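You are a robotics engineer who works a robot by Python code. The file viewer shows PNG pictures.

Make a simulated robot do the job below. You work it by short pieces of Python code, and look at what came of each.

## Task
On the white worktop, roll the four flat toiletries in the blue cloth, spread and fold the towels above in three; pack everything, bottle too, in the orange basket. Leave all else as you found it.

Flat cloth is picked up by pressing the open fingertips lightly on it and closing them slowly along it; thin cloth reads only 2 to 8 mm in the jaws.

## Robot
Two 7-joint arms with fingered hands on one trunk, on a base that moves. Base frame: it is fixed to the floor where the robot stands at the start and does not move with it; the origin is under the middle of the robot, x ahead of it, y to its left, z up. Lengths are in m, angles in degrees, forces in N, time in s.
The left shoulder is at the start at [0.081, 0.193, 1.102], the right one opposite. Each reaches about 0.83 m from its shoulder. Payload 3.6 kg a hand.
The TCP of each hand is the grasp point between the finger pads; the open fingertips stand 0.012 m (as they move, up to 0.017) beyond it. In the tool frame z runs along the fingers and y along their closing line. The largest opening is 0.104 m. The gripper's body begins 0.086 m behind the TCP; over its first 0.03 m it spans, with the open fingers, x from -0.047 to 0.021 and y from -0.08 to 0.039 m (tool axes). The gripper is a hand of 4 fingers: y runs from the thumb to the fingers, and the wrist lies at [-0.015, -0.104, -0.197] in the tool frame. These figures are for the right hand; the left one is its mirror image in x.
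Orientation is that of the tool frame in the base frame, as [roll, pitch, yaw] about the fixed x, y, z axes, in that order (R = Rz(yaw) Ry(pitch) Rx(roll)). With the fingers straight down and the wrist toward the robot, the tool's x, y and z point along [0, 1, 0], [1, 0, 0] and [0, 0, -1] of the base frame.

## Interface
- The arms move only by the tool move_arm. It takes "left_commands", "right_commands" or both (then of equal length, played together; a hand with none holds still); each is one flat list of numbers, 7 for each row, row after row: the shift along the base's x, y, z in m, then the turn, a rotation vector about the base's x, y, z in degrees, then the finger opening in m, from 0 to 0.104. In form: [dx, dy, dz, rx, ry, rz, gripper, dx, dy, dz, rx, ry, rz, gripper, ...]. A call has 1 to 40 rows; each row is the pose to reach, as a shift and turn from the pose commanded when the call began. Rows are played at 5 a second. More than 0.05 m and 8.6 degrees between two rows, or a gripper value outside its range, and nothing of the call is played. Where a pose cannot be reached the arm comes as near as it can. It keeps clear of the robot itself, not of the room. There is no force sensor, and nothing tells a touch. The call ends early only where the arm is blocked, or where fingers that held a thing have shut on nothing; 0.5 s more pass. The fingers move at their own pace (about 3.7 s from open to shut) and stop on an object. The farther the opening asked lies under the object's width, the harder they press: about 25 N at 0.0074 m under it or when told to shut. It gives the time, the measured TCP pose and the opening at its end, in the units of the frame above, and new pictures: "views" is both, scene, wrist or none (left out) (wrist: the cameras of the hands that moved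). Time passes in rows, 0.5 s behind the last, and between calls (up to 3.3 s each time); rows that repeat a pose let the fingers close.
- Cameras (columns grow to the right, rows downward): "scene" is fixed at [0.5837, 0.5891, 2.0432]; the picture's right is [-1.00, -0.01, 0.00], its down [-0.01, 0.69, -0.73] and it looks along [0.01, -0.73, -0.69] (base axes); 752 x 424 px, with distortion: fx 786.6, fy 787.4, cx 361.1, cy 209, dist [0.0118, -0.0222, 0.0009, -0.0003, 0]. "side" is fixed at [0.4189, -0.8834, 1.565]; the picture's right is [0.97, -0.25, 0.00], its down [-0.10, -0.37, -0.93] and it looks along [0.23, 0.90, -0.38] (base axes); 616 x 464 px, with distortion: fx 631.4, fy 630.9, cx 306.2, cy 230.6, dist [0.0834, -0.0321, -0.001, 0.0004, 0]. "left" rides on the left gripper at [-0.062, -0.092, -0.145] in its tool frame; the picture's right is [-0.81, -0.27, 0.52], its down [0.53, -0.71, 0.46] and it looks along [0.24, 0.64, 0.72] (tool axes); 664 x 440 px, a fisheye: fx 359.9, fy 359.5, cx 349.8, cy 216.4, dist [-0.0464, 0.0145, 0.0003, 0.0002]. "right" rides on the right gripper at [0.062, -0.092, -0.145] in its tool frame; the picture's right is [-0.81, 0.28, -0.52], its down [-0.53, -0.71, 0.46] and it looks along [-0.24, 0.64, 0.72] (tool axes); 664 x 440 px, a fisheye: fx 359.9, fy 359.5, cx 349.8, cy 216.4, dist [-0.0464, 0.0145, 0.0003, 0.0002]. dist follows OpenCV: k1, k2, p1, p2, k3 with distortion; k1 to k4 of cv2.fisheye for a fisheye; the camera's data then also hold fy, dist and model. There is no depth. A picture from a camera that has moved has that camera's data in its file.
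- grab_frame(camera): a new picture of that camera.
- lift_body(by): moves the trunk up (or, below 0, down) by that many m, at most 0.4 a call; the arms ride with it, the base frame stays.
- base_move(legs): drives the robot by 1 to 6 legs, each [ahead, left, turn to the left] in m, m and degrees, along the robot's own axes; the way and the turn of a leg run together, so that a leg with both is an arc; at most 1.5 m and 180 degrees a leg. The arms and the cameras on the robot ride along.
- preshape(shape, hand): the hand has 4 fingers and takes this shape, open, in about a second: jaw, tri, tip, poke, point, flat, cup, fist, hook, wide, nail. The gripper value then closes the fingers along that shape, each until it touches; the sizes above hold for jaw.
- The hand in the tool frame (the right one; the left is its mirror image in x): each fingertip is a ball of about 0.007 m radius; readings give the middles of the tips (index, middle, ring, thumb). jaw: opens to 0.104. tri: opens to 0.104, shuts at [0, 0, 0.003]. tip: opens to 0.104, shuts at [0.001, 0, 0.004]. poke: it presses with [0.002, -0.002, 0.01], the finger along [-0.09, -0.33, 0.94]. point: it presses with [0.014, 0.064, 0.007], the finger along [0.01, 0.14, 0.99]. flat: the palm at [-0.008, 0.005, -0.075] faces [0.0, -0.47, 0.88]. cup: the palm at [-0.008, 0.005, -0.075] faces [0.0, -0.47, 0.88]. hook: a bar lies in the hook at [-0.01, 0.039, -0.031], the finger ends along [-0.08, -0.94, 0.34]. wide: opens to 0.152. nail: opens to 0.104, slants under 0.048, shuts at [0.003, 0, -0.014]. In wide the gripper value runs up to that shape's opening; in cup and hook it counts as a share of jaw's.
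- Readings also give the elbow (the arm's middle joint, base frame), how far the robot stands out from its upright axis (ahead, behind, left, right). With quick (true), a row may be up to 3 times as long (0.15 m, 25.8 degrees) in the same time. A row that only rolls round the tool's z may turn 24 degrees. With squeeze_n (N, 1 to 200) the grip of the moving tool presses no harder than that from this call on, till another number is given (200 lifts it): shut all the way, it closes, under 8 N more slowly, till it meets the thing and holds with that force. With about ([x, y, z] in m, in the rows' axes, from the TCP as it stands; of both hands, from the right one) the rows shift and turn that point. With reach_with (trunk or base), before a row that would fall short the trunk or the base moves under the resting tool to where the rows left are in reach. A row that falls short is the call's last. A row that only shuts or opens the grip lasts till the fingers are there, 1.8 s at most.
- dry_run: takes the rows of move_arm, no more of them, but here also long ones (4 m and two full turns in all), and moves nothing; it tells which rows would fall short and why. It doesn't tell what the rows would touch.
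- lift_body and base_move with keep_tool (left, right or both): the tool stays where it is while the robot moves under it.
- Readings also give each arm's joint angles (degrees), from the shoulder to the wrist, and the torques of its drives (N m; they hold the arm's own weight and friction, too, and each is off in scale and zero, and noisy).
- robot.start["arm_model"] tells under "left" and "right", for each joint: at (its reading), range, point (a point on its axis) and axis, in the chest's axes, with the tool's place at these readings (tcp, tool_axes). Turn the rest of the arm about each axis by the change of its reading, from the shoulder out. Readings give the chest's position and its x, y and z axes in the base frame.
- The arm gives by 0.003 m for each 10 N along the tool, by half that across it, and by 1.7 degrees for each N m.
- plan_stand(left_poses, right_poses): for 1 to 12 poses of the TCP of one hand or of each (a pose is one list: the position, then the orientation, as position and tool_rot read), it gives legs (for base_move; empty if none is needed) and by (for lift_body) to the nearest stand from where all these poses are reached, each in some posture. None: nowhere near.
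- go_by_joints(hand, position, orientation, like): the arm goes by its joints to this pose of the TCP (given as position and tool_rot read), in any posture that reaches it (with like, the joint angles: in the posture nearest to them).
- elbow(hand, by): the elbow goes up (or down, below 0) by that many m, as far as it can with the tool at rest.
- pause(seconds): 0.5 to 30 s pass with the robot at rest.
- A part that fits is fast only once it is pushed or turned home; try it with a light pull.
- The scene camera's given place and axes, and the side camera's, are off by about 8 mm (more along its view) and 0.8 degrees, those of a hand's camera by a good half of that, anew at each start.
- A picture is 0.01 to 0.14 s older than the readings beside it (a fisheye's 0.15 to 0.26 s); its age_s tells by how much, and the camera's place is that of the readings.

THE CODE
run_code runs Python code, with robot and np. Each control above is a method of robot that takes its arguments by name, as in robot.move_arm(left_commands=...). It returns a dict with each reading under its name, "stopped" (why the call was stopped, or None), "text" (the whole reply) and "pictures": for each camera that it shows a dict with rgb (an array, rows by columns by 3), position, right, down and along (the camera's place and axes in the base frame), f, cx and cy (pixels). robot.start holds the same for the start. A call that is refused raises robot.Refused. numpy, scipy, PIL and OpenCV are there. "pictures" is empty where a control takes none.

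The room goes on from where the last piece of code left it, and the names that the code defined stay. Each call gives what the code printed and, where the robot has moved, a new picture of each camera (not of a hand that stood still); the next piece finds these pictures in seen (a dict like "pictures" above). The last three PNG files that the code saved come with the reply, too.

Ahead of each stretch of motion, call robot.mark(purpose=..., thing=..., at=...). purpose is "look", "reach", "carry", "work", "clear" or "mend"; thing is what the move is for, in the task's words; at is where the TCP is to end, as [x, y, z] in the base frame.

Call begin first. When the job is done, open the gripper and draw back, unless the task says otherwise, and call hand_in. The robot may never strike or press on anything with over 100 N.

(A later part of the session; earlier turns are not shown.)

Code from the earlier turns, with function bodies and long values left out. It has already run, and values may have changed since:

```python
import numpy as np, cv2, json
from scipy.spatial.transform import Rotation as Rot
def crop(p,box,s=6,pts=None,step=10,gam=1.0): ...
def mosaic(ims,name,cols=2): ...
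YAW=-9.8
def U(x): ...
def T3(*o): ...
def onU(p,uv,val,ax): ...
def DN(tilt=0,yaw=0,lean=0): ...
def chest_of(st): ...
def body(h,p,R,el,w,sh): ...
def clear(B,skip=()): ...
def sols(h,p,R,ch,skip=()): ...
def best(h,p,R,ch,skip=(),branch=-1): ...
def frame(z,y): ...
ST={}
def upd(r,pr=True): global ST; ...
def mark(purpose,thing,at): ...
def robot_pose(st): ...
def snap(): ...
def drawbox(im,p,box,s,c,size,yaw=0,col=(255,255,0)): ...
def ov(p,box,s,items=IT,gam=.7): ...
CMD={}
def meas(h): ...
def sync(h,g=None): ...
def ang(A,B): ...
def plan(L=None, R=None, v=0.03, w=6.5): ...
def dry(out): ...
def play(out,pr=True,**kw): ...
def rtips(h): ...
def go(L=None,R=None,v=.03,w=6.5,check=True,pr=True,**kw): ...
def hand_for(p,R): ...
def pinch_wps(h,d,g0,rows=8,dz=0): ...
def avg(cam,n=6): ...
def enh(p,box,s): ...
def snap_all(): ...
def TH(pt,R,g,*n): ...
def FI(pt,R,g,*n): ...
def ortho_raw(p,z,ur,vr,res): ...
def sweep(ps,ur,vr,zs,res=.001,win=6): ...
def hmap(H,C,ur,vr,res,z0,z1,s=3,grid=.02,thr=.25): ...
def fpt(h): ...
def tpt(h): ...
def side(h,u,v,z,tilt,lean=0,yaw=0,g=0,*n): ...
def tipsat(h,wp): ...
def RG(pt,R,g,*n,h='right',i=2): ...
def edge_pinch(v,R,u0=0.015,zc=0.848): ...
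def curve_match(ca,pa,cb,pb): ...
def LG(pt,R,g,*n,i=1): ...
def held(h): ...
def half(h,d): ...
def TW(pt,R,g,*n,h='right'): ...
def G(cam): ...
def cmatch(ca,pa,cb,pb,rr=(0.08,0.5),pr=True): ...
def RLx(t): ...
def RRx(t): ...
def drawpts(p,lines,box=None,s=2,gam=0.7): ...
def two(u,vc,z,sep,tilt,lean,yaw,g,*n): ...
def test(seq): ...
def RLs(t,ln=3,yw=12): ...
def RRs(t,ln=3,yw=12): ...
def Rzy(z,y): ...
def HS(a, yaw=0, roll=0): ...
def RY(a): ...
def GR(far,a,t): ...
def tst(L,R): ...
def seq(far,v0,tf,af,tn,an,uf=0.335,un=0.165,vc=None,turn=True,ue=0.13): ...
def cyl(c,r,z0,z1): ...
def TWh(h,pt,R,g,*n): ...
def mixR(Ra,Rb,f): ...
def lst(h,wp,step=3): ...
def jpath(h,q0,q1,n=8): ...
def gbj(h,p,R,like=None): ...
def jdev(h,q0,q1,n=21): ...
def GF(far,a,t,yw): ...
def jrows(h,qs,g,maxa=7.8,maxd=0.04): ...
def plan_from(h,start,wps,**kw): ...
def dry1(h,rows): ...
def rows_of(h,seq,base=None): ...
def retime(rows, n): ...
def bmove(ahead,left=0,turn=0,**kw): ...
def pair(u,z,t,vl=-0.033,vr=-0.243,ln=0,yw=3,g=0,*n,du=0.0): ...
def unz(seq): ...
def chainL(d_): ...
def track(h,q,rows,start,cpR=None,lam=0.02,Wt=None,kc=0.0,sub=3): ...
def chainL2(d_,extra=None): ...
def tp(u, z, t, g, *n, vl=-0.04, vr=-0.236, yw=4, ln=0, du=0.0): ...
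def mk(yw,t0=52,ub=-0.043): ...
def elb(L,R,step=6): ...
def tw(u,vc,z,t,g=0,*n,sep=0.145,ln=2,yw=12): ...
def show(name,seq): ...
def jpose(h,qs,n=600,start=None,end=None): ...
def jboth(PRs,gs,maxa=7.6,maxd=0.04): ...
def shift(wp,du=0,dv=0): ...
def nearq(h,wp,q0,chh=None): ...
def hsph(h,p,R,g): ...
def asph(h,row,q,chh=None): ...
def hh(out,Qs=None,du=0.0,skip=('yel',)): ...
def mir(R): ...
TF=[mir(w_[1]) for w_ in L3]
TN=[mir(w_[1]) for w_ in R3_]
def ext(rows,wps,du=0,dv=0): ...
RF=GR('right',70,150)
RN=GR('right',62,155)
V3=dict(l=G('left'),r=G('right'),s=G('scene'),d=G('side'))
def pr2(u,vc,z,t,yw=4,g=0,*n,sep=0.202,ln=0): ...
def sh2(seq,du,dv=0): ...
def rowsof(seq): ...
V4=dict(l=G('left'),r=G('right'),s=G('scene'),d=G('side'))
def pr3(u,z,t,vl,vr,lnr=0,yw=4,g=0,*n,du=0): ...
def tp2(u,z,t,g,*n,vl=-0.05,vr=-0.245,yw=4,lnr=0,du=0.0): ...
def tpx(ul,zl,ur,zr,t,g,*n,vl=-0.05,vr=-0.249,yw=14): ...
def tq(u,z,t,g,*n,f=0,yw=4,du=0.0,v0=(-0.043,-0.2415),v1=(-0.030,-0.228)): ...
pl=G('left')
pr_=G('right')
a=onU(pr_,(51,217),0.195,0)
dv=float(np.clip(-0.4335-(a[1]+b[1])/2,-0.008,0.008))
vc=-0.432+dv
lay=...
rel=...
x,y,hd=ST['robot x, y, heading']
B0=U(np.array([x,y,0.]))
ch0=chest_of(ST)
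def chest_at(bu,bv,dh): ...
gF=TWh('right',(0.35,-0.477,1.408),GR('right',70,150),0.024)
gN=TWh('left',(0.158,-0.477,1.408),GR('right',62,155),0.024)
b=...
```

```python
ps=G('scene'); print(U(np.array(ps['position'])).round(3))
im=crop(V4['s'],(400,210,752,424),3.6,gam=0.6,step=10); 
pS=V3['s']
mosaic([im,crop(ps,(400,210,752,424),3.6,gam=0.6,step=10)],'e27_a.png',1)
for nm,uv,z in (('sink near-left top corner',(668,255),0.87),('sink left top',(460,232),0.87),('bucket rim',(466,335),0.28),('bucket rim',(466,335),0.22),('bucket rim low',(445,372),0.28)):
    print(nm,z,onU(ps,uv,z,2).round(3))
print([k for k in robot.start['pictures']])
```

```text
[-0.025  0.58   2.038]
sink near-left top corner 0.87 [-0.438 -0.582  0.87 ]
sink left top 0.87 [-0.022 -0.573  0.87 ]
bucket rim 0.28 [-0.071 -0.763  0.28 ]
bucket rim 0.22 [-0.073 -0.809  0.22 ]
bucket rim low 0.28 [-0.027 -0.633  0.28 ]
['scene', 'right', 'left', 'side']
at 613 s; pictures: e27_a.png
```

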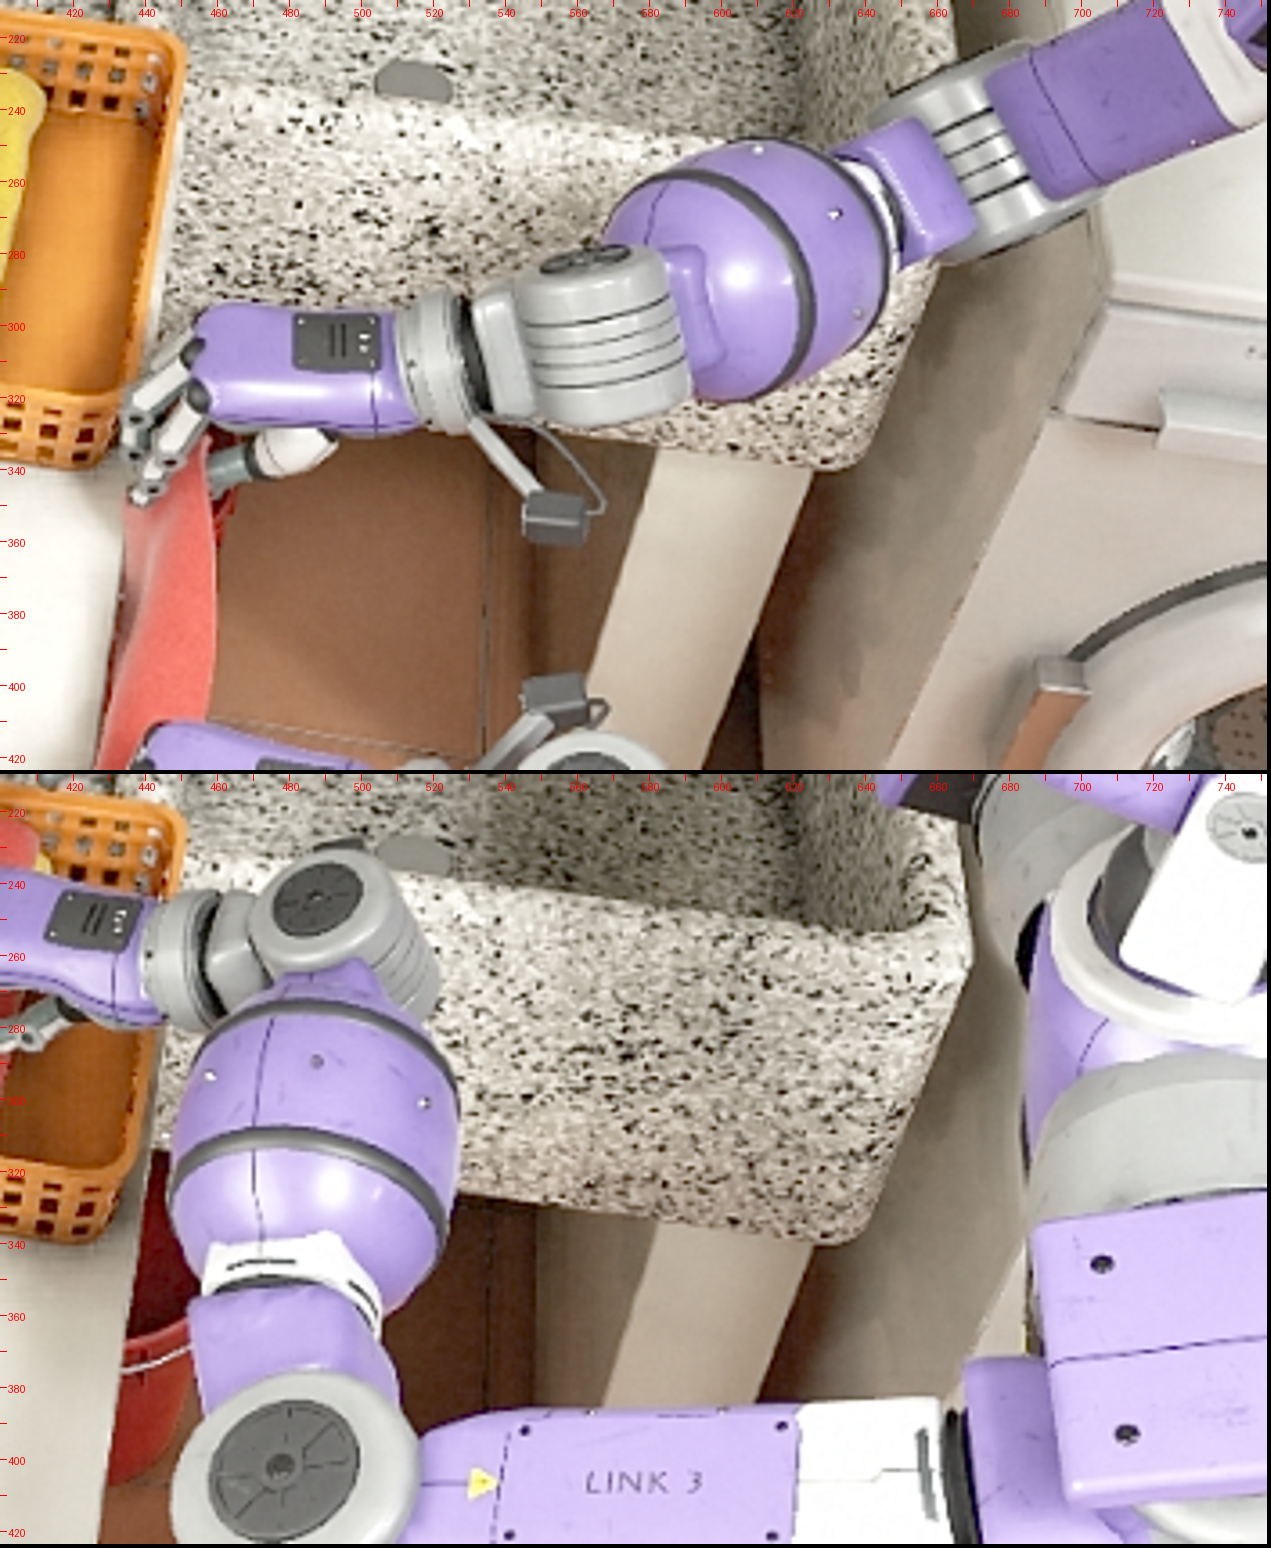

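```python
BT=np.array([-0.287,-0.25,0]); DH=-6.0
Rz_=Rot.from_euler('z',DH,degrees=True).as_matrix()
def toback(wp):   # room pose wanted after the base move -> pose to take now
    return (B0+Rz_.T@(np.array(wp[0],float)-BT),Rz_.T@wp[1])+tuple(wp[2:])
VP=-0.477
sF=TWh('right',(0.312,VP,1.333),RF,0.024); sN=TWh('left',(0.114,VP,1.333),RN,0.024)
gF=TWh('right',(0.35,VP,1.408),RF,0.024); gN=TWh('left',(0.158,VP,1.408),RN,0.024)
turnF=[(p,R_,0) for p,R_ in zip([(0.308,-0.532,1.422),(0.246,-0.561,1.44),(0.165,-0.575,1.455),(0.09,-0.577,1.46)],TF)]
turnN=[(p,R_,0) for p,R_ in zip([(0.125,-0.465,1.42),(0.10,-0.425,1.44),(0.09,-0.39,1.455),(0.09,-0.377,1.46)],TN)]
ch=chest_of(ST)
qR=nearq('right',toback(sF),[80,25,-60,60,75,70,60]); qL=nearq('left',toback(sN),[90,-12,-88,80,-75,-78,-8]); print(qR.round(),qL.round())
via=((0.0,-0.225,1.16),DN(92,8,0)); qv=nearq('left',via,[70,10,-80,120,-45,-75,35])
PRr,Qr=jpose('right',[ST['right_joint angles'],qR],end=toback(sF)); PRl,Ql=jpose('left',[ST['left_joint angles'],qv,qL],end=toback(sN))
out=jboth({'left':PRl,'right':PRr},{'left':0.024,'right':0.024}); print(len(out['left']))
full={'right':out['right']+[tuple(toback(w_)[:3]) for w_ in [gF]+turnF],'left':out['left']+[tuple(toback(w_)[:3]) for w_ in [gN]+turnN]}
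res,Qs=hh(full,skip=('yel','red'))
for r_ in res[:-6:3]+res[-6:]: print([float(x) if not isinstance(x,str) else x for x in r_],Qs['left'][r_[0]].round().astype(int),Qs['right'][r_[0]].round().astype(int))
print(dry(full).split('left fingertips')[0][:700])
```

```text
[ 77.  25. -56.  64.  71.  71.  63.] [ 90. -13. -94.  84. -78. -86. -12.]
25
[0.0, 0.072, 0.061, 'basket', 0.061, 'basket'] [ 80   2 -90  96  -5 -85  87] [ 29  80 -31 110  26 -17  55]
[3.0, 0.101, 0.101, 'basket', 0.083, 'basket'] [ 79   5 -99 104 -30 -95  96] [ 35  73 -34 104  33  -5  55]
[6.0, 0.134, 0.159, 'basket', 0.125, 'basket'] [  81    5 -107  109  -51 -111   94] [ 42  65 -37  98  37   7  59]
[9.0, 0.154, 0.191, 'basket', 0.097, 'shelf'] [  78    6 -107  111  -74 -115   79] [ 48  54 -37  90  39  20  64]
[12.0, 0.118, 0.179, 'basket', 0.111, 'basket'] [  77    5 -105  110  -78 -115   66] [ 54  42 -36  82  41  33  67]
[15.0, 0.065, 0.159, 'basket', 0.11, 'basket'] [  83   -1 -105  104  -76 -111   45] [ 58  32 -34  76  43  42  69]
[18.0, 0.022, 0.162, 'basket', 0.098, 'pur'] [  89   -6 -105   97  -73 -107   25] [ 62  25 -32  71  44  49  71]
[21.0, -0.008, 0.166, 'pur', 0.085, 'pur'] [  96  -11 -105   90  -69 -102    7] [ 65  20 -31  67  45  54  71]
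[24.0, -0.017, 0.132, 'pur', 0.077, 'pur'] [ 101  -15 -104   83  -65  -98   -8] [ 67  16 -30  64  46  58  72]
[25.0, -0.016, 0.076, 'pur', 0.053, 'pur'] [109 -13 -97  80 -59 -89  -5] [ 80  12 -30  53  46  55  74]
[26.0, 0.021, 0.137, 'pur', 0.001, 'pur'] [107 -12 -96  86 -70 -97  13] [ 74  24 -27  68  42  50  62]
[27.0, 0.042, 0.198, 'pur', -0.018, 'pur'] [ 107   -8  -92   97  -75 -101   28] [ 64  36 -18  89  40  38  43]
[28.0, 0.041, 0.239, 'pur', 0.042, 'pur'] [ 105   -3  -84  112  -72 -102   44] [ 48  39   4 116  42  13  20]
[29.0, 0.052, 0.253, 'pur', 0.103, 'sink'] [102   5 -78 125 -61 -95  58] [ 42  27  23 139  36 -19  11]
every row is in reach
at 613 s; pictures: scene, side
```

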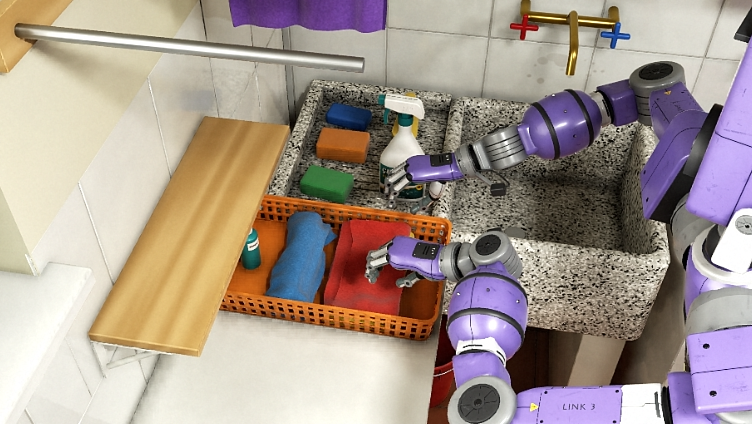

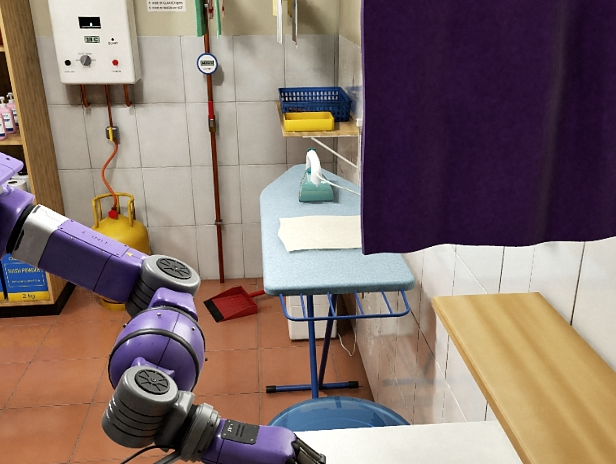

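```python
for tN,aN in ((167,62),(172,62),(172,68)):
    RN2=GR('right',aN,tN)
    sN=TWh('left',(0.116,VP,1.333),RN2,0.024); gN=TWh('left',(0.158,VP,1.408),RN2,0.024)
    qL=nearq('left',toback(sN),[90,-5,-88,95,-75,-70,-8])
    via=((0.01,-0.235,1.15),DN(88,-2,0)); qv=nearq('left',via,[70,10,-80,120,-45,-75,35])
    PRl,Ql=jpose('left',[ST['left_joint angles'],qv,qL],end=toback(sN))
    out=jboth({'left':PRl,'right':PRr},{'left':0.024,'right':0.024})
    full={'right':out['right']+[tuple(toback(w_)[:3]) for w_ in [gF]+turnF],'left':out['left']+[tuple(toback(w_)[:3]) for w_ in [gN]+turnN]}
    res,Qs=hh(full,skip=('yel','red','pur'))
    print(tN,aN,len(out['left']),[float(r_[1]) for r_ in res])
    print('  ',Qs['left'][-6].round().astype(int),Qs['left'][-5].round().astype(int),Qs['left'][:,5].min().round(),dry(full).split('left fingertips')[0][:200])
```

```text
167 62 26 [0.074, 0.084, 0.097, 0.11, 0.123, 0.136, 0.149, 0.162, 0.172, 0.172, 0.163, 0.148, 0.132, 0.117, 0.103, 0.091, 0.08, 0.069, 0.058, 0.048, 0.039, 0.031, 0.024, 0.019, 0.016, 0.015, 0.013, 0.021, 0.042, 0.041, 0.052]
   [ 117  -13 -118   95  -49 -102   -2] [ 124   -8 -112   92  -44  -91    3] -115.0 every row is in reach

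172 62 26 [0.073, 0.084, 0.096, 0.109, 0.122, 0.136, 0.149, 0.162, 0.172, 0.172, 0.162, 0.148, 0.133, 0.119, 0.107, 0.096, 0.086, 0.076, 0.066, 0.058, 0.05, 0.043, 0.037, 0.032, 0.03, 0.029, 0.027, 0.021, 0.042, 0.041, 0.052]
   [ 119  -10 -119   99  -48  -99   -1] [ 127   -6 -113   96  -43  -88    4] -115.0 every row is in reach

172 68 27 [0.073, 0.084, 0.096, 0.11, 0.123, 0.135, 0.149, 0.161, 0.171, 0.172, 0.163, 0.15, 0.135, 0.121, 0.109, 0.099, 0.088, 0.079, 0.07, 0.061, 0.053, 0.045, 0.039, 0.033, 0.029, 0.027, 0.024, 0.02, 0.021, 0.042, 0.041, 0.052]
   [ 119  -11 -122   95  -53  -99    0] [ 127   -6 -116   92  -48  -89    5] -115.0 every row is in reach
at 613 s; pictures: scene, side
```

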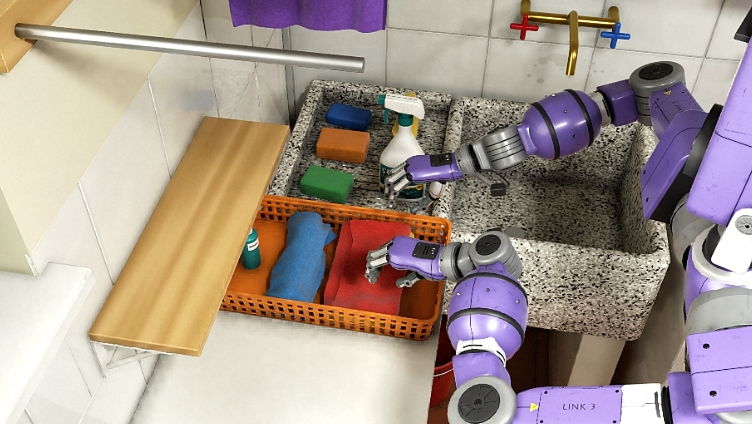

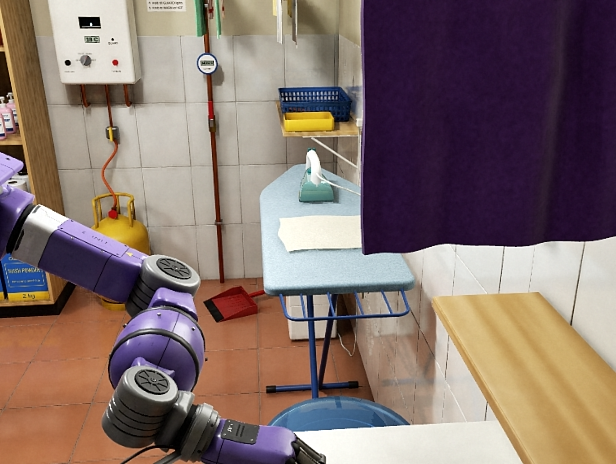

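```python
RN2=GR('right',62,171)
sN=TWh('left',(0.116,VP,1.333),RN2,0.024); gN=TWh('left',(0.158,VP,1.408),RN2,0.024)
qL=nearq('left',toback(sN),[92,-8,-92,97,-75,-75,-8]); print(qL.round())
for qv in ([76,10,-86,116,-40,-80,50],[74,14,-84,120,-35,-80,55]):
    PRl,Ql=jpose('left',[ST['left_joint angles'],qv,qL],end=toback(sN))
    out=jboth({'left':PRl,'right':PRr},{'left':0.024,'right':0.024})
    full={'right':out['right']+[tuple(toback(w_)[:3]) for w_ in [gF]+turnF],'left':out['left']+[tuple(toback(w_)[:3]) for w_ in [gN]+turnN]}
    res,Qs=hh(full,skip=('yel','red','pur'))
    print(len(out['left']),[float(r_[1]) for r_ in res]); print([w_[0].round(2).tolist() for w_ in out['left'][::4]])
    print('  ',Qs['left'][-6].round().astype(int),Qs['left'][:,5].min().round(),Qs['right'][-6].round(),dry(full).split('left fingertips')[0][:200])
```

```text
[ 89.  -2. -92.  98. -74. -70. -17.]
21 [0.073, 0.085, 0.099, 0.112, 0.121, 0.116, 0.112, 0.108, 0.103, 0.099, 0.096, 0.094, 0.091, 0.09, 0.088, 0.088, 0.078, 0.063, 0.048, 0.033, 0.026, 0.024, 0.021, 0.042, 0.041, 0.052]
[[0.09, -0.33, 1.0], [0.08, -0.31, 1.09], [0.07, -0.29, 1.17], [0.05, -0.29, 1.24], [0.03, -0.32, 1.3], [0.01, -0.36, 1.33]]
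   [ 127  -16 -126   98  -39 -107    7] -115.0 [ 67.  16. -30.  64.  46.  58.  72.] every row is in reach

21 [0.077, 0.096, 0.117, 0.136, 0.138, 0.135, 0.131, 0.126, 0.121, 0.117, 0.112, 0.107, 0.102, 0.096, 0.091, 0.087, 0.085, 0.07, 0.052, 0.034, 0.026, 0.024, 0.021, 0.042, 0.041, 0.052]
[[0.09, -0.33, 1.0], [0.07, -0.29, 1.1], [0.07, -0.27, 1.17], [0.06, -0.27, 1.24], [0.04, -0.3, 1.3], [0.01, -0.36, 1.33]]
   [ 126  -15 -125   98  -41 -105    5] -115.0 [ 67.  16. -30.  64.  46.  58.  72.] every row is in reach
at 613 s; pictures: scene, side
```

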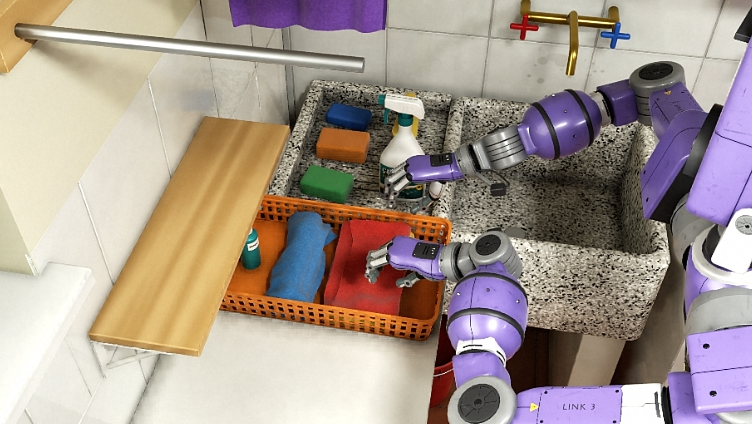

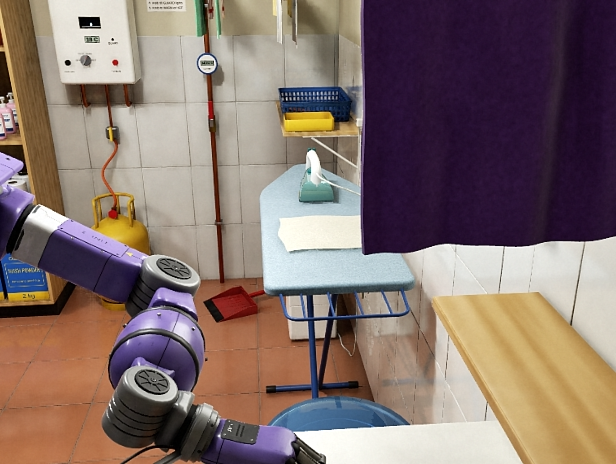

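```python
mark('reach','purple towel',(0.315,-0.496,1.34))
play(out)
V1=dict(l=G('left'),r=G('right'),s=G('scene'),d=G('side'))
print(hh({h:[tuple(CMD[h])] for h in out},{h:[ST[h+'_joint angles']] for h in out})[0])
```

```text
left joints allow a turn about the tool's z of : [60.0, -20.0]
right joints allow a turn about the tool's z of : [190.0, -20.0]
left [ 0.0113 -0.3564  1.3336] z [0.45 0.21 0.87] y [ 0.18 -0.97  0.14] open 0.0244 q [105, -5, -106, 98, -62, -86, -10] el [-0.06 -0.02  1.23]
right [ 0.2081 -0.3341  1.3403] z [0.24 0.53 0.81] y [ 0.26 -0.84  0.47] open 0.0249 q [67, 16, -30, 64, 46, 58, 72] el [-0.13 -0.42  1.08]
[(0, np.float64(0.026), np.float64(0.127), 'red', np.float64(0.045), 'red')]
at 618 s; pictures: scene, right, left, side
```

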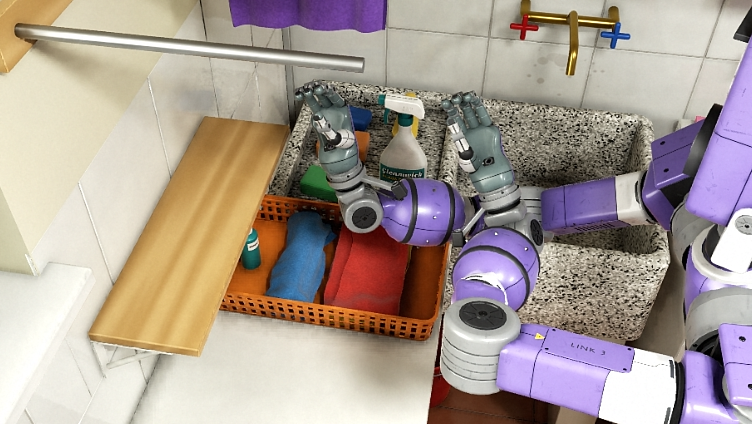

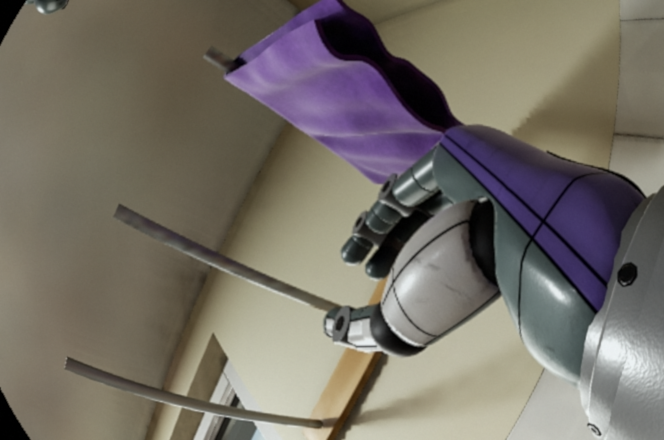

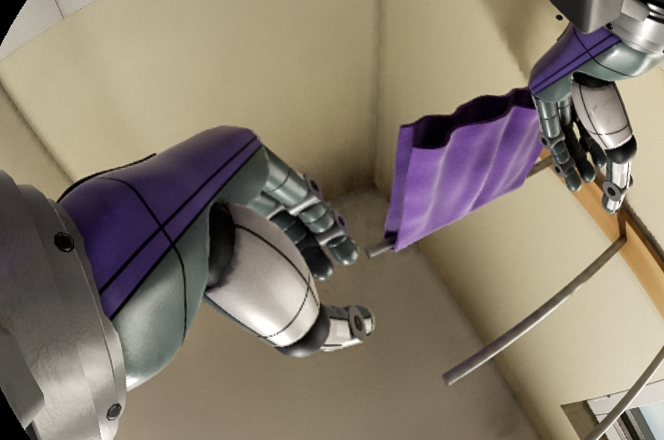

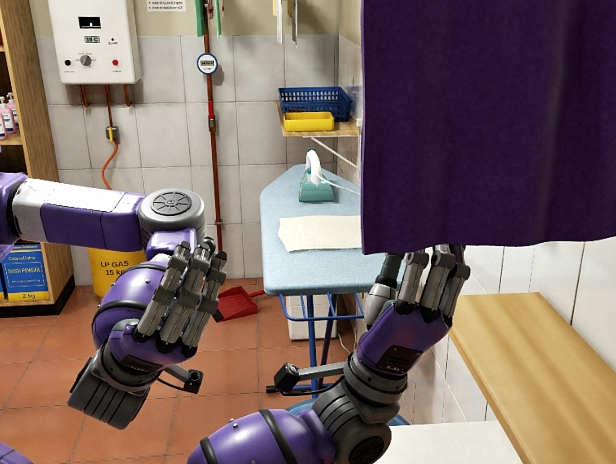

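```python
r=bmove(0.130,-0.088,-6.0); print(r['stopped'])
r=robot.pause(seconds=0.5); upd(r)
for h in ('left','right'): sync(h,CMD[h][2])
V2=dict(l=G('left'),r=G('right'),s=G('scene'),d=G('side'))
print(rtips('left').round(3),rtips('right').round(3))
mosaic([crop(V2['r'],(0,60,420,380),3,gam=0.5),crop(V2['l'],(330,130,664,380),3.8,gam=0.5)],'e28_a.png',1)
```

```text
left [ 0.1159 -0.4947  1.3327] z [0.47 0.16 0.87] y [ 0.08 -0.99  0.14] open 0.0244 q [105, -5, -106, 98, -62, -86, -10] el [ 0.08 -0.15  1.23]
right [ 0.3141 -0.4928  1.3394] z [0.3  0.5  0.81] y [ 0.17 -0.87  0.47] open 0.0249 q [67, 16, -30, 64, 46, 58, 71] el [-0.03 -0.55  1.08]
base [-0.2893 -0.2501] -16.4
None
left [ 0.1156 -0.4944  1.3331] z [0.47 0.16 0.87] y [ 0.08 -0.99  0.14] open 0.0244 q [105, -5, -106, 98, -62, -86, -10] el [ 0.08 -0.15  1.23]
right [ 0.3138 -0.4925  1.3399] z [0.3  0.5  0.81] y [ 0.17 -0.87  0.47] open 0.0249 q [67, 16, -30, 64, 46, 58, 71] el [-0.03 -0.55  1.08]
[[ 0.125 -0.514  1.337]
 [ 0.109 -0.512  1.344]
 [ 0.094 -0.514  1.349]
 [ 0.116 -0.474  1.334]] [[ 0.313 -0.508  1.354]
 [ 0.328 -0.508  1.349]
 [ 0.343 -0.509  1.34 ]
 [ 0.31  -0.473  1.334]]
at 620 s; pictures: scene, right, left, side, e28_a.png
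```

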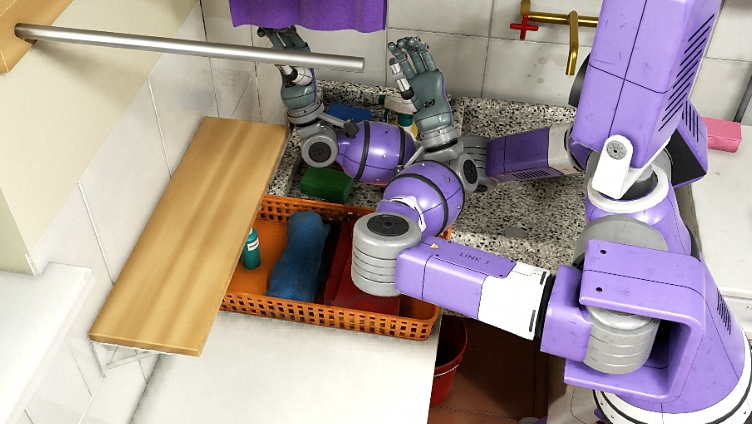

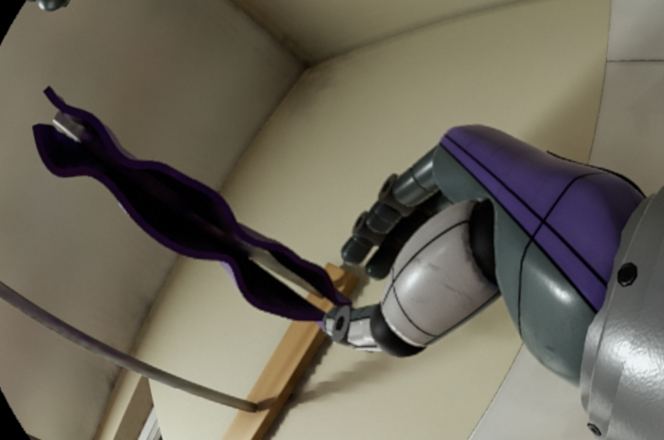

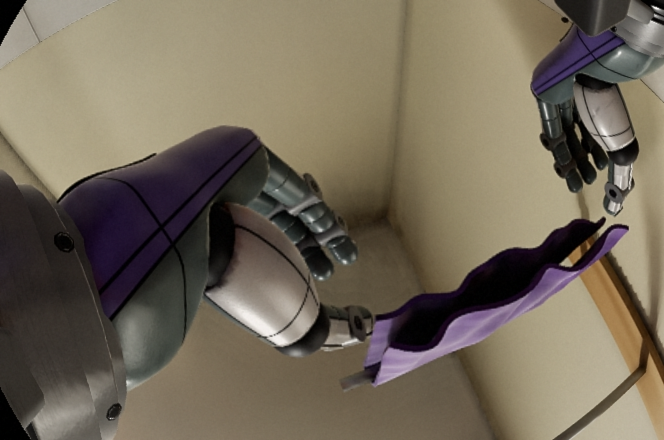

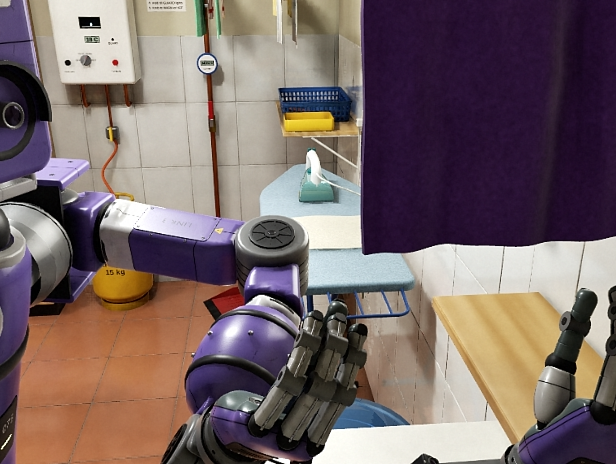

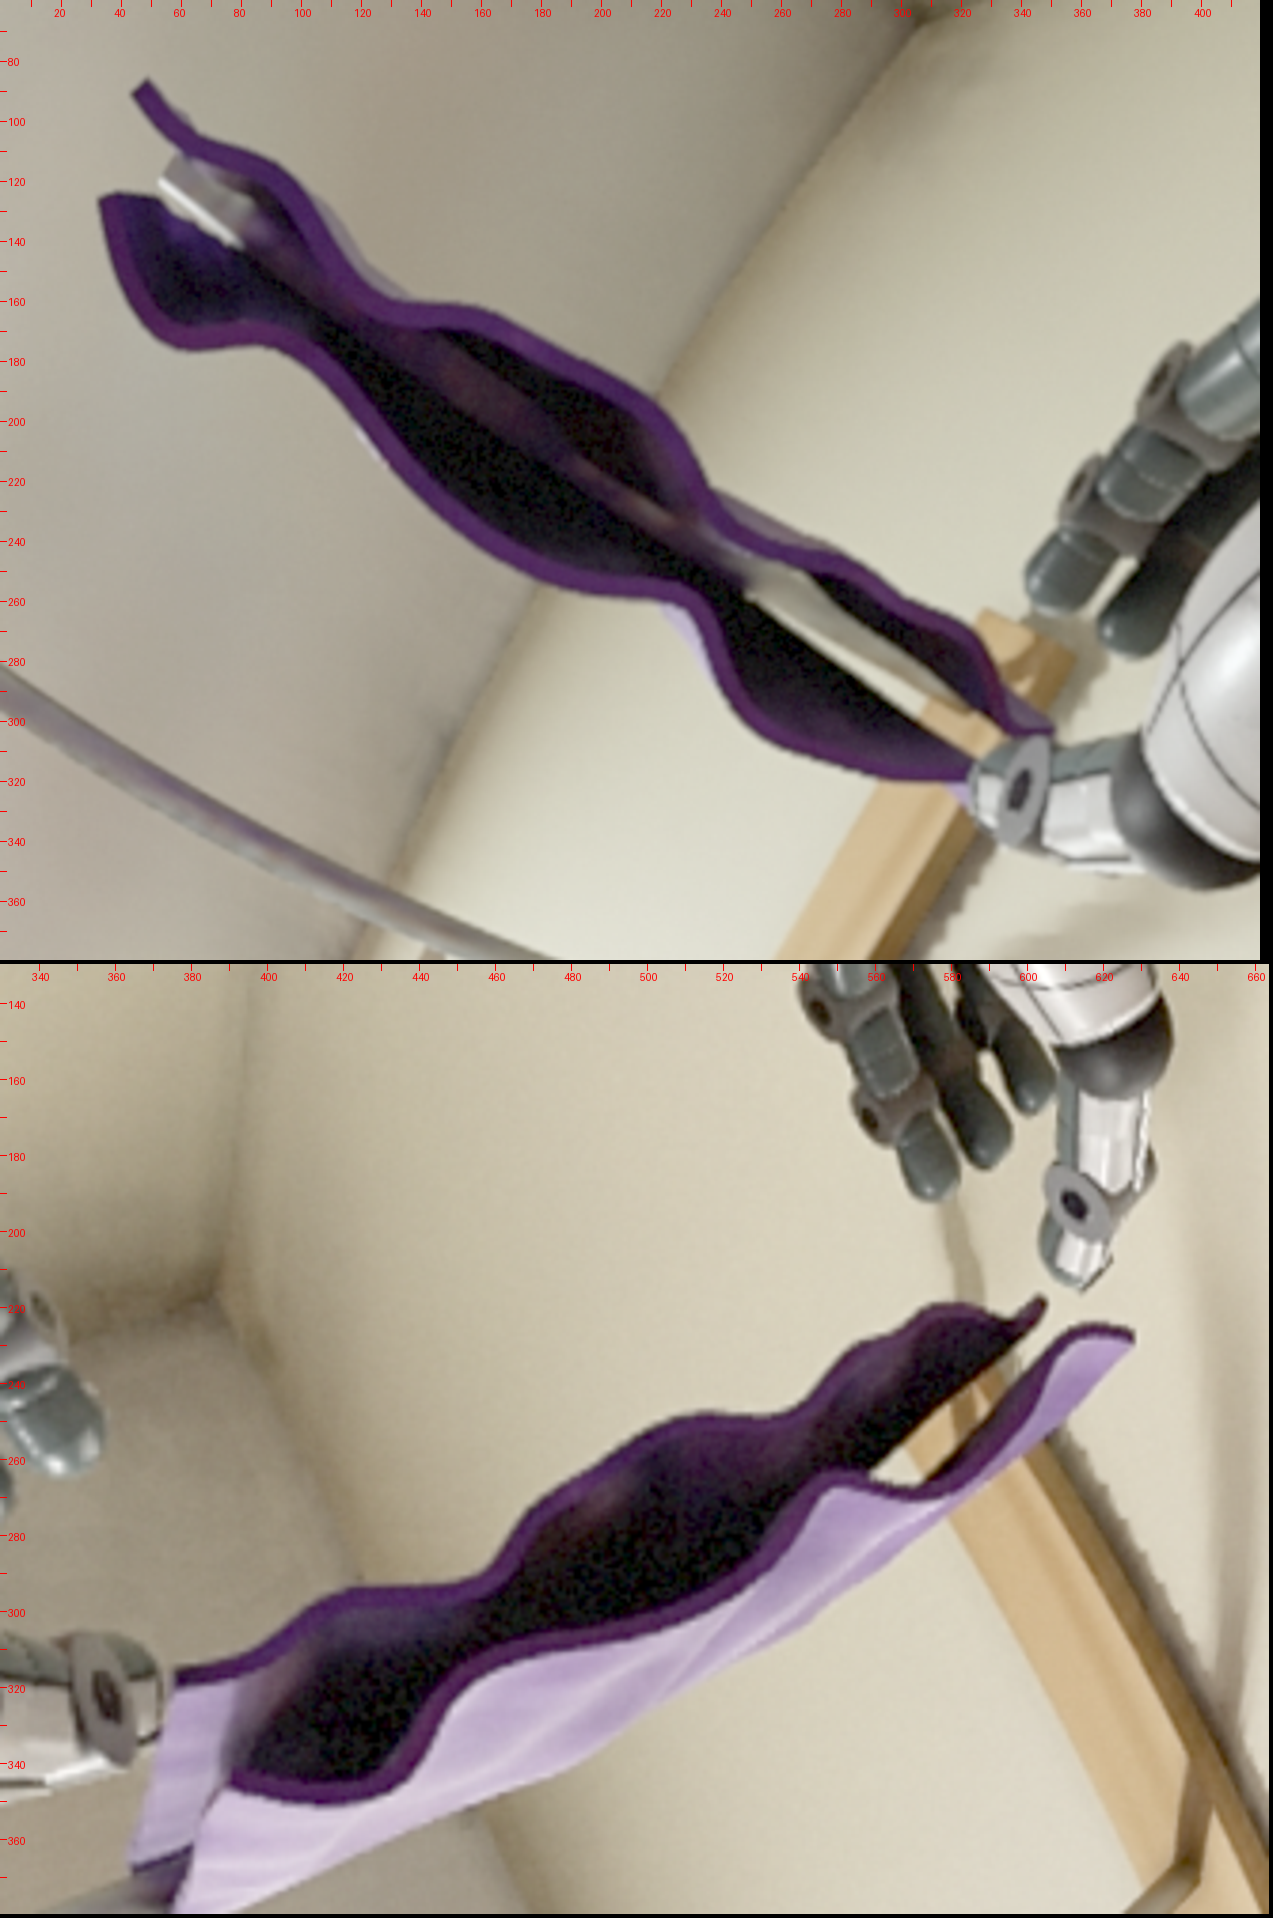

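```python
Rr_=[(46.5,89),(63,107.5),(90,118),(117,153),(133,164),(157,166),(190,182),(220,198),(237,228),(257,243),(280,251),(303,265),(322,273),(333,293),(340,303),(351,303.5)]
Lr_=[(36,126),(43,155),(60,173),(90,172),(117,190),(147,228),(183,252),(227,258),(238,277),(250,300),(283,314),(322,318)]
Rl_=[(376,317.6),(396,315),(419.5,297),(456,293),(469.5,275),(504,252),(538,249.5),(556,230),(580,220.5),(596,225),(604.5,218)]
Ll_=[(390.5,344),(417,349),(435,342),(451,317),(488,305),(527,291),(551,265),(575,270),(596,250),(615.5,226),(628,227.6)]
print('Rnear',T3((V2['r'],Rr_[0]),(V2['l'],Rl_[0])),T3((V2['r'],Rr_[0]),(V2['l'],Rl_[0]),(V2['d'],(363,254))))
print('Lnear',T3((V2['r'],Lr_[0]),(V2['l'],Ll_[0])))
print('Rfar',T3((V2['r'],Rr_[-1]),(V2['l'],Rl_[-1])))
print('Lfar',T3((V2['l'],Ll_[-1]),(V2['s'],(233,28))))
A=cmatch(V2['r'],Rr_,V2['l'],Rl_,(0.15,0.32),pr=False); print(A.round(3).tolist())
A=cmatch(V2['r'],Lr_,V2['l'],Ll_,(0.15,0.32),pr=False); print(A.round(3).tolist())
for nm,pr,z in (('R',Rr_,1.39),('L',Lr_,1.396)): print(nm,'right cam',[tuple(onU(V2['r'],a,z,2)[:2].round(3).tolist()) for a in pr])
for nm,pr,z in (('R',Rl_,1.39),('L',Ll_,1.396)): print(nm,'left cam',[tuple(onU(V2['l'],a,z,2)[:2].round(3).tolist()) for a in pr])
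print([onU(V2['d'],a,-0.49,1).round(3).tolist() for a in [(363,254),(400,252),(440,244),(480,245),(520,246),(560,241),(615,237)]])
```

```text
Rnear (array([ 0.1334, -0.4848,  1.387 ]), array([0.0002, 0.0002])) (array([ 0.1326, -0.4844,  1.3844]), array([0.0016, 0.0006, 0.0019]))
Lnear (array([ 0.1368, -0.4668,  1.3975]), array([0.0001, 0.0001]))
Rfar (array([ 0.3857, -0.4817,  1.4152]), array([0.0013, 0.0013]))
Lfar (array([ 0.3675, -0.4548,  1.381 ]), array([0.0016, 0.0016]))
[[0.133, -0.485, 1.387], [0.146, -0.483, 1.393], [0.163, -0.487, 1.394], [0.187, -0.481, 1.392], [0.197, -0.482, 1.369], [0.209, -0.488, 1.391], [0.229, -0.491, 1.393], [0.251, -0.494, 1.401], [0.267, -0.485, 1.396], [0.276, -0.484, 1.381], [0.293, -0.487, 1.383], [0.314, -0.487, 1.389], [0.339, -0.489, 1.403], [0.365, -0.481, 1.414], [0.359, -0.478, 1.394], [0.387, -0.481, 1.415]]
[[0.137, -0.467, 1.397], [0.15, -0.457, 1.396], [0.17, -0.46, 1.36], [0.176, -0.462, 1.431], [0.197, -0.465, 1.398], [0.221, -0.459, 1.385], [0.243, -0.459, 1.38], [0.274, -0.466, 1.403], [0.284, -0.46, 1.396], [0.294, -0.453, 1.386], [0.312, -0.456, 1.377], [0.351, -0.463, 1.393]]
R right cam [(0.132, -0.485), (0.147, -0.483), (0.163, -0.487), (0.187, -0.481), (0.197, -0.482), (0.209, -0.488), (0.229, -0.491), (0.248, -0.493), (0.265, -0.485), (0.281, -0.484), (0.296, -0.487), (0.315, -0.487), (0.33, -0.489), (0.346, -0.481), (0.356, -0.478), (0.365, -0.481)]
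L right cam [(0.137, -0.467), (0.15, -0.457), (0.164, -0.455), (0.179, -0.465), (0.197, -0.466), (0.222, -0.458), (0.247, -0.457), (0.272, -0.467), (0.284, -0.46), (0.299, -0.451), (0.324, -0.453), (0.354, -0.462)]
R left cam [(0.134, -0.485), (0.146, -0.482), (0.166, -0.487), (0.19, -0.48), (0.205, -0.487), (0.24, -0.492), (0.268, -0.482), (0.295, -0.489), (0.326, -0.486), (0.34, -0.475), (0.355, -0.477)]
L left cam [(0.136, -0.467), (0.151, -0.457), (0.164, -0.456), (0.181, -0.467), (0.21, -0.463), (0.243, -0.458), (0.275, -0.467), (0.294, -0.453), (0.328, -0.457), (0.369, -0.466), (0.384, -0.458)]
[[0.13, -0.49, 1.386], [0.156, -0.49, 1.387], [0.185, -0.49, 1.392], [0.214, -0.49, 1.39], [0.243, -0.49, 1.388], [0.272, -0.49, 1.39], [0.312, -0.49, 1.392]]
at 620 s; pictures: none, as the robot has not moved
```

```python
upF=[TWh('right',(0.336,-0.472,1.372),RF,0.024,2),TWh('right',(0.343,-0.472,1.396),RF,0.024,2),TWh('right',(0.345,-0.472,1.413),RF,0.022,2)]
upN=[TWh('left',(0.146,-0.473,1.370),RN2,0.024,2),TWh('left',(0.156,-0.473,1.392),RN2,0.024,2),TWh('left',(0.158,-0.474,1.407),RN2,0.022,2)]
out=plan(upN,upF); res,Qs=hh(out,skip=('yel','red','pur')); print([[float(x) if not isinstance(x,str) else x for x in r_] for r_ in res])
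go(upN,upF)
V3=dict(l=G('left'),r=G('right'),s=G('scene'),d=G('side'))
mosaic([crop(V3['r'],(250,170,450,380),3.5,gam=0.5),crop(V3['l'],(250,170,450,380),3.5,gam=0.5),crop(V3['l'],(500,90,664,270),3.5,gam=0.5),crop(V3['d'],(330,130,616,330),2.6,gam=0.6)],'e29_a.png',2)
```

```text
[[0.0, 0.024, 0.206, 'shelf', 0.022, 'shelf'], [1.0, 0.021, 0.197, 'shelf', 0.024, 'shelf'], [2.0, 0.021, 0.196, 'shelf', 0.032, 'shelf'], [3.0, 0.022, 0.197, 'shelf', 0.04, 'shelf'], [4.0, 0.022, 0.201, 'shelf', 0.049, 'shelf'], [5.0, 0.022, 0.203, 'shelf', 0.054, 'shelf']]
left joints allow a turn about the tool's z of : [80.0, -20.0]
right joints allow a turn about the tool's z of : [170.0, -10.0]
left [ 0.1579 -0.4929  1.4075] z [0.47 0.16 0.87] y [ 0.08 -0.99  0.14] open 0.0223 q [107, -1, -94, 95, -60, -72, -10] el [ 0.08 -0.13  1.25]
right [ 0.3475 -0.4902  1.4195] z [0.3  0.5  0.81] y [ 0.17 -0.87  0.47] open 0.022 q [80, 12, -29, 56, 46, 53, 72] el [ 0.01 -0.53  1.13]
at 622 s; pictures: scene, right, left, side, e29_a.png
```

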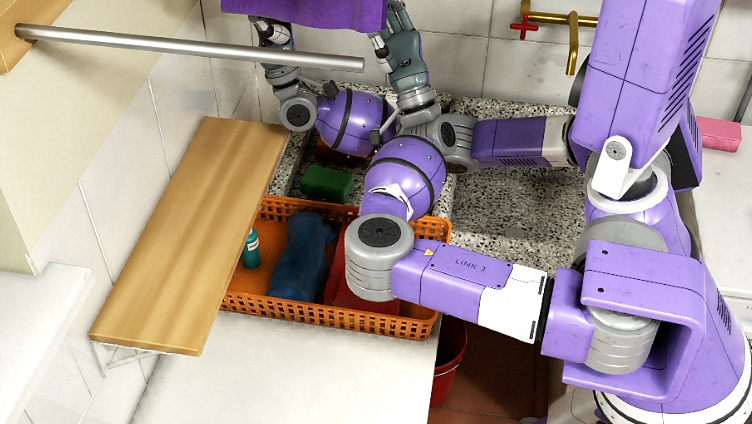

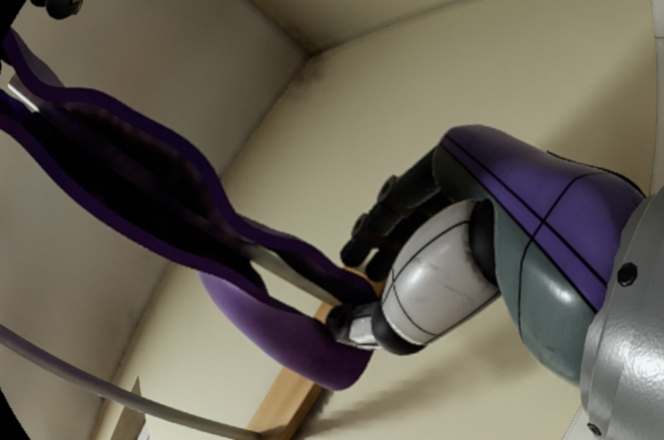

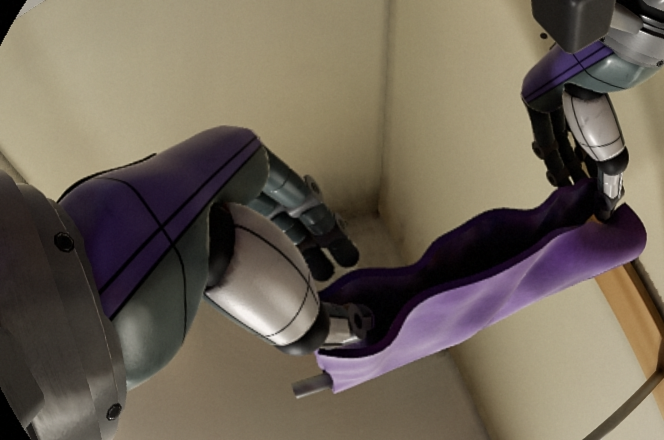

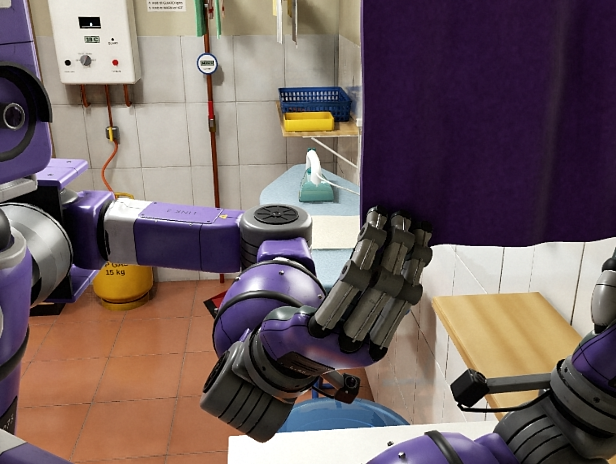

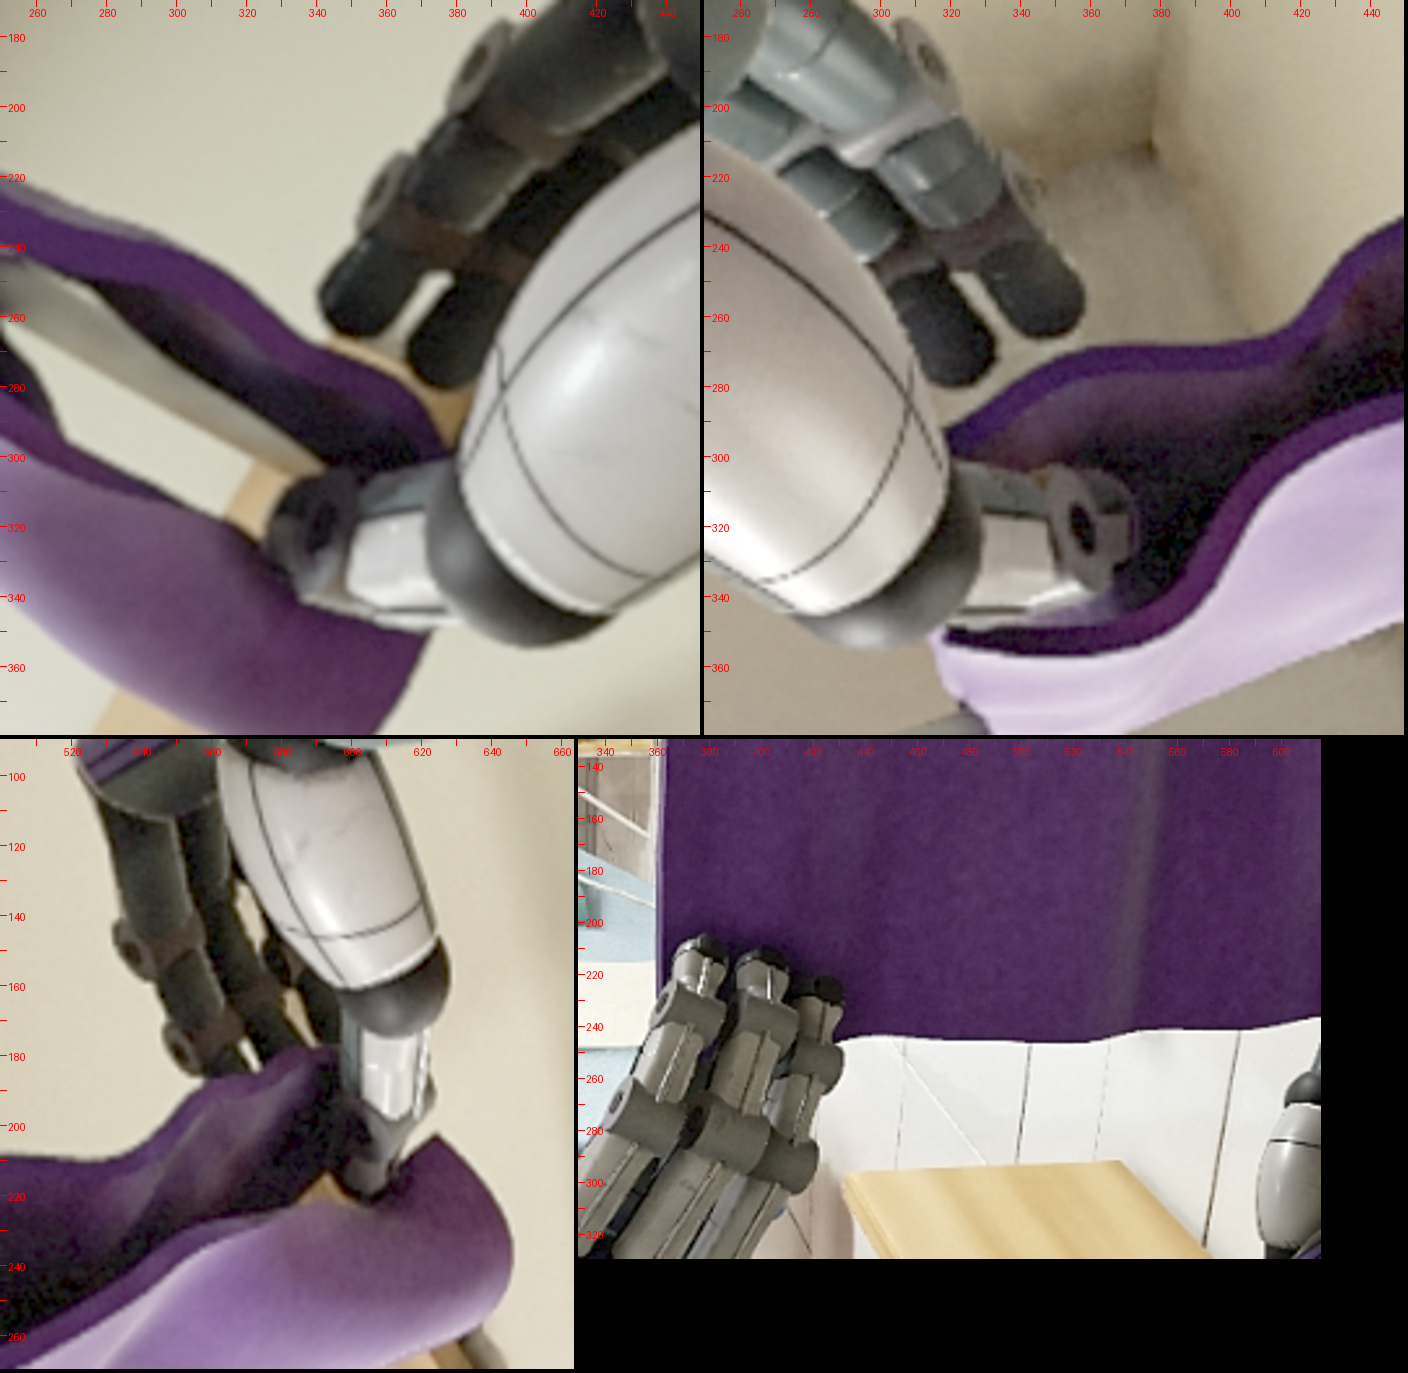

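```python
mark('mend','purple towel',(0.344,-0.494,1.42))
m=[TWh('right',(0.339,-0.473,1.385),RF,0.022,2),TWh('right',(0.329,-0.4755,1.371),RF,0.022,2),TWh('right',(0.329,-0.4755,1.392),RF,0.022,2),TWh('right',(0.332,-0.476,1.411),RF,0.022,2),TWh('right',(0.342,-0.477,1.414),RF,0.022,2)]
go(None,m)
V3=dict(l=G('left'),r=G('right'),s=G('scene'),d=G('side'))
mosaic([crop(V3['r'],(230,170,450,400),3.2,gam=0.5),crop(V3['l'],(500,90,664,270),4,gam=0.5)],'e30_a.png',2)
```

```text
right joints allow a turn about the tool's z of : [170.0, -20.0]
left [ 0.158  -0.4931  1.4073] z [0.47 0.16 0.87] y [ 0.08 -0.99  0.14] open 0.0223 q [107, -1, -94, 95, -60, -72, -10] el [ 0.08 -0.13  1.25]
right [ 0.3442 -0.4948  1.4205] z [0.3  0.5  0.81] y [ 0.17 -0.87  0.47] open 0.0217 q [79, 13, -28, 57, 46, 52, 72] el [ 0.   -0.54  1.13]
at 625 s; pictures: scene, right, side, e30_a.png
```

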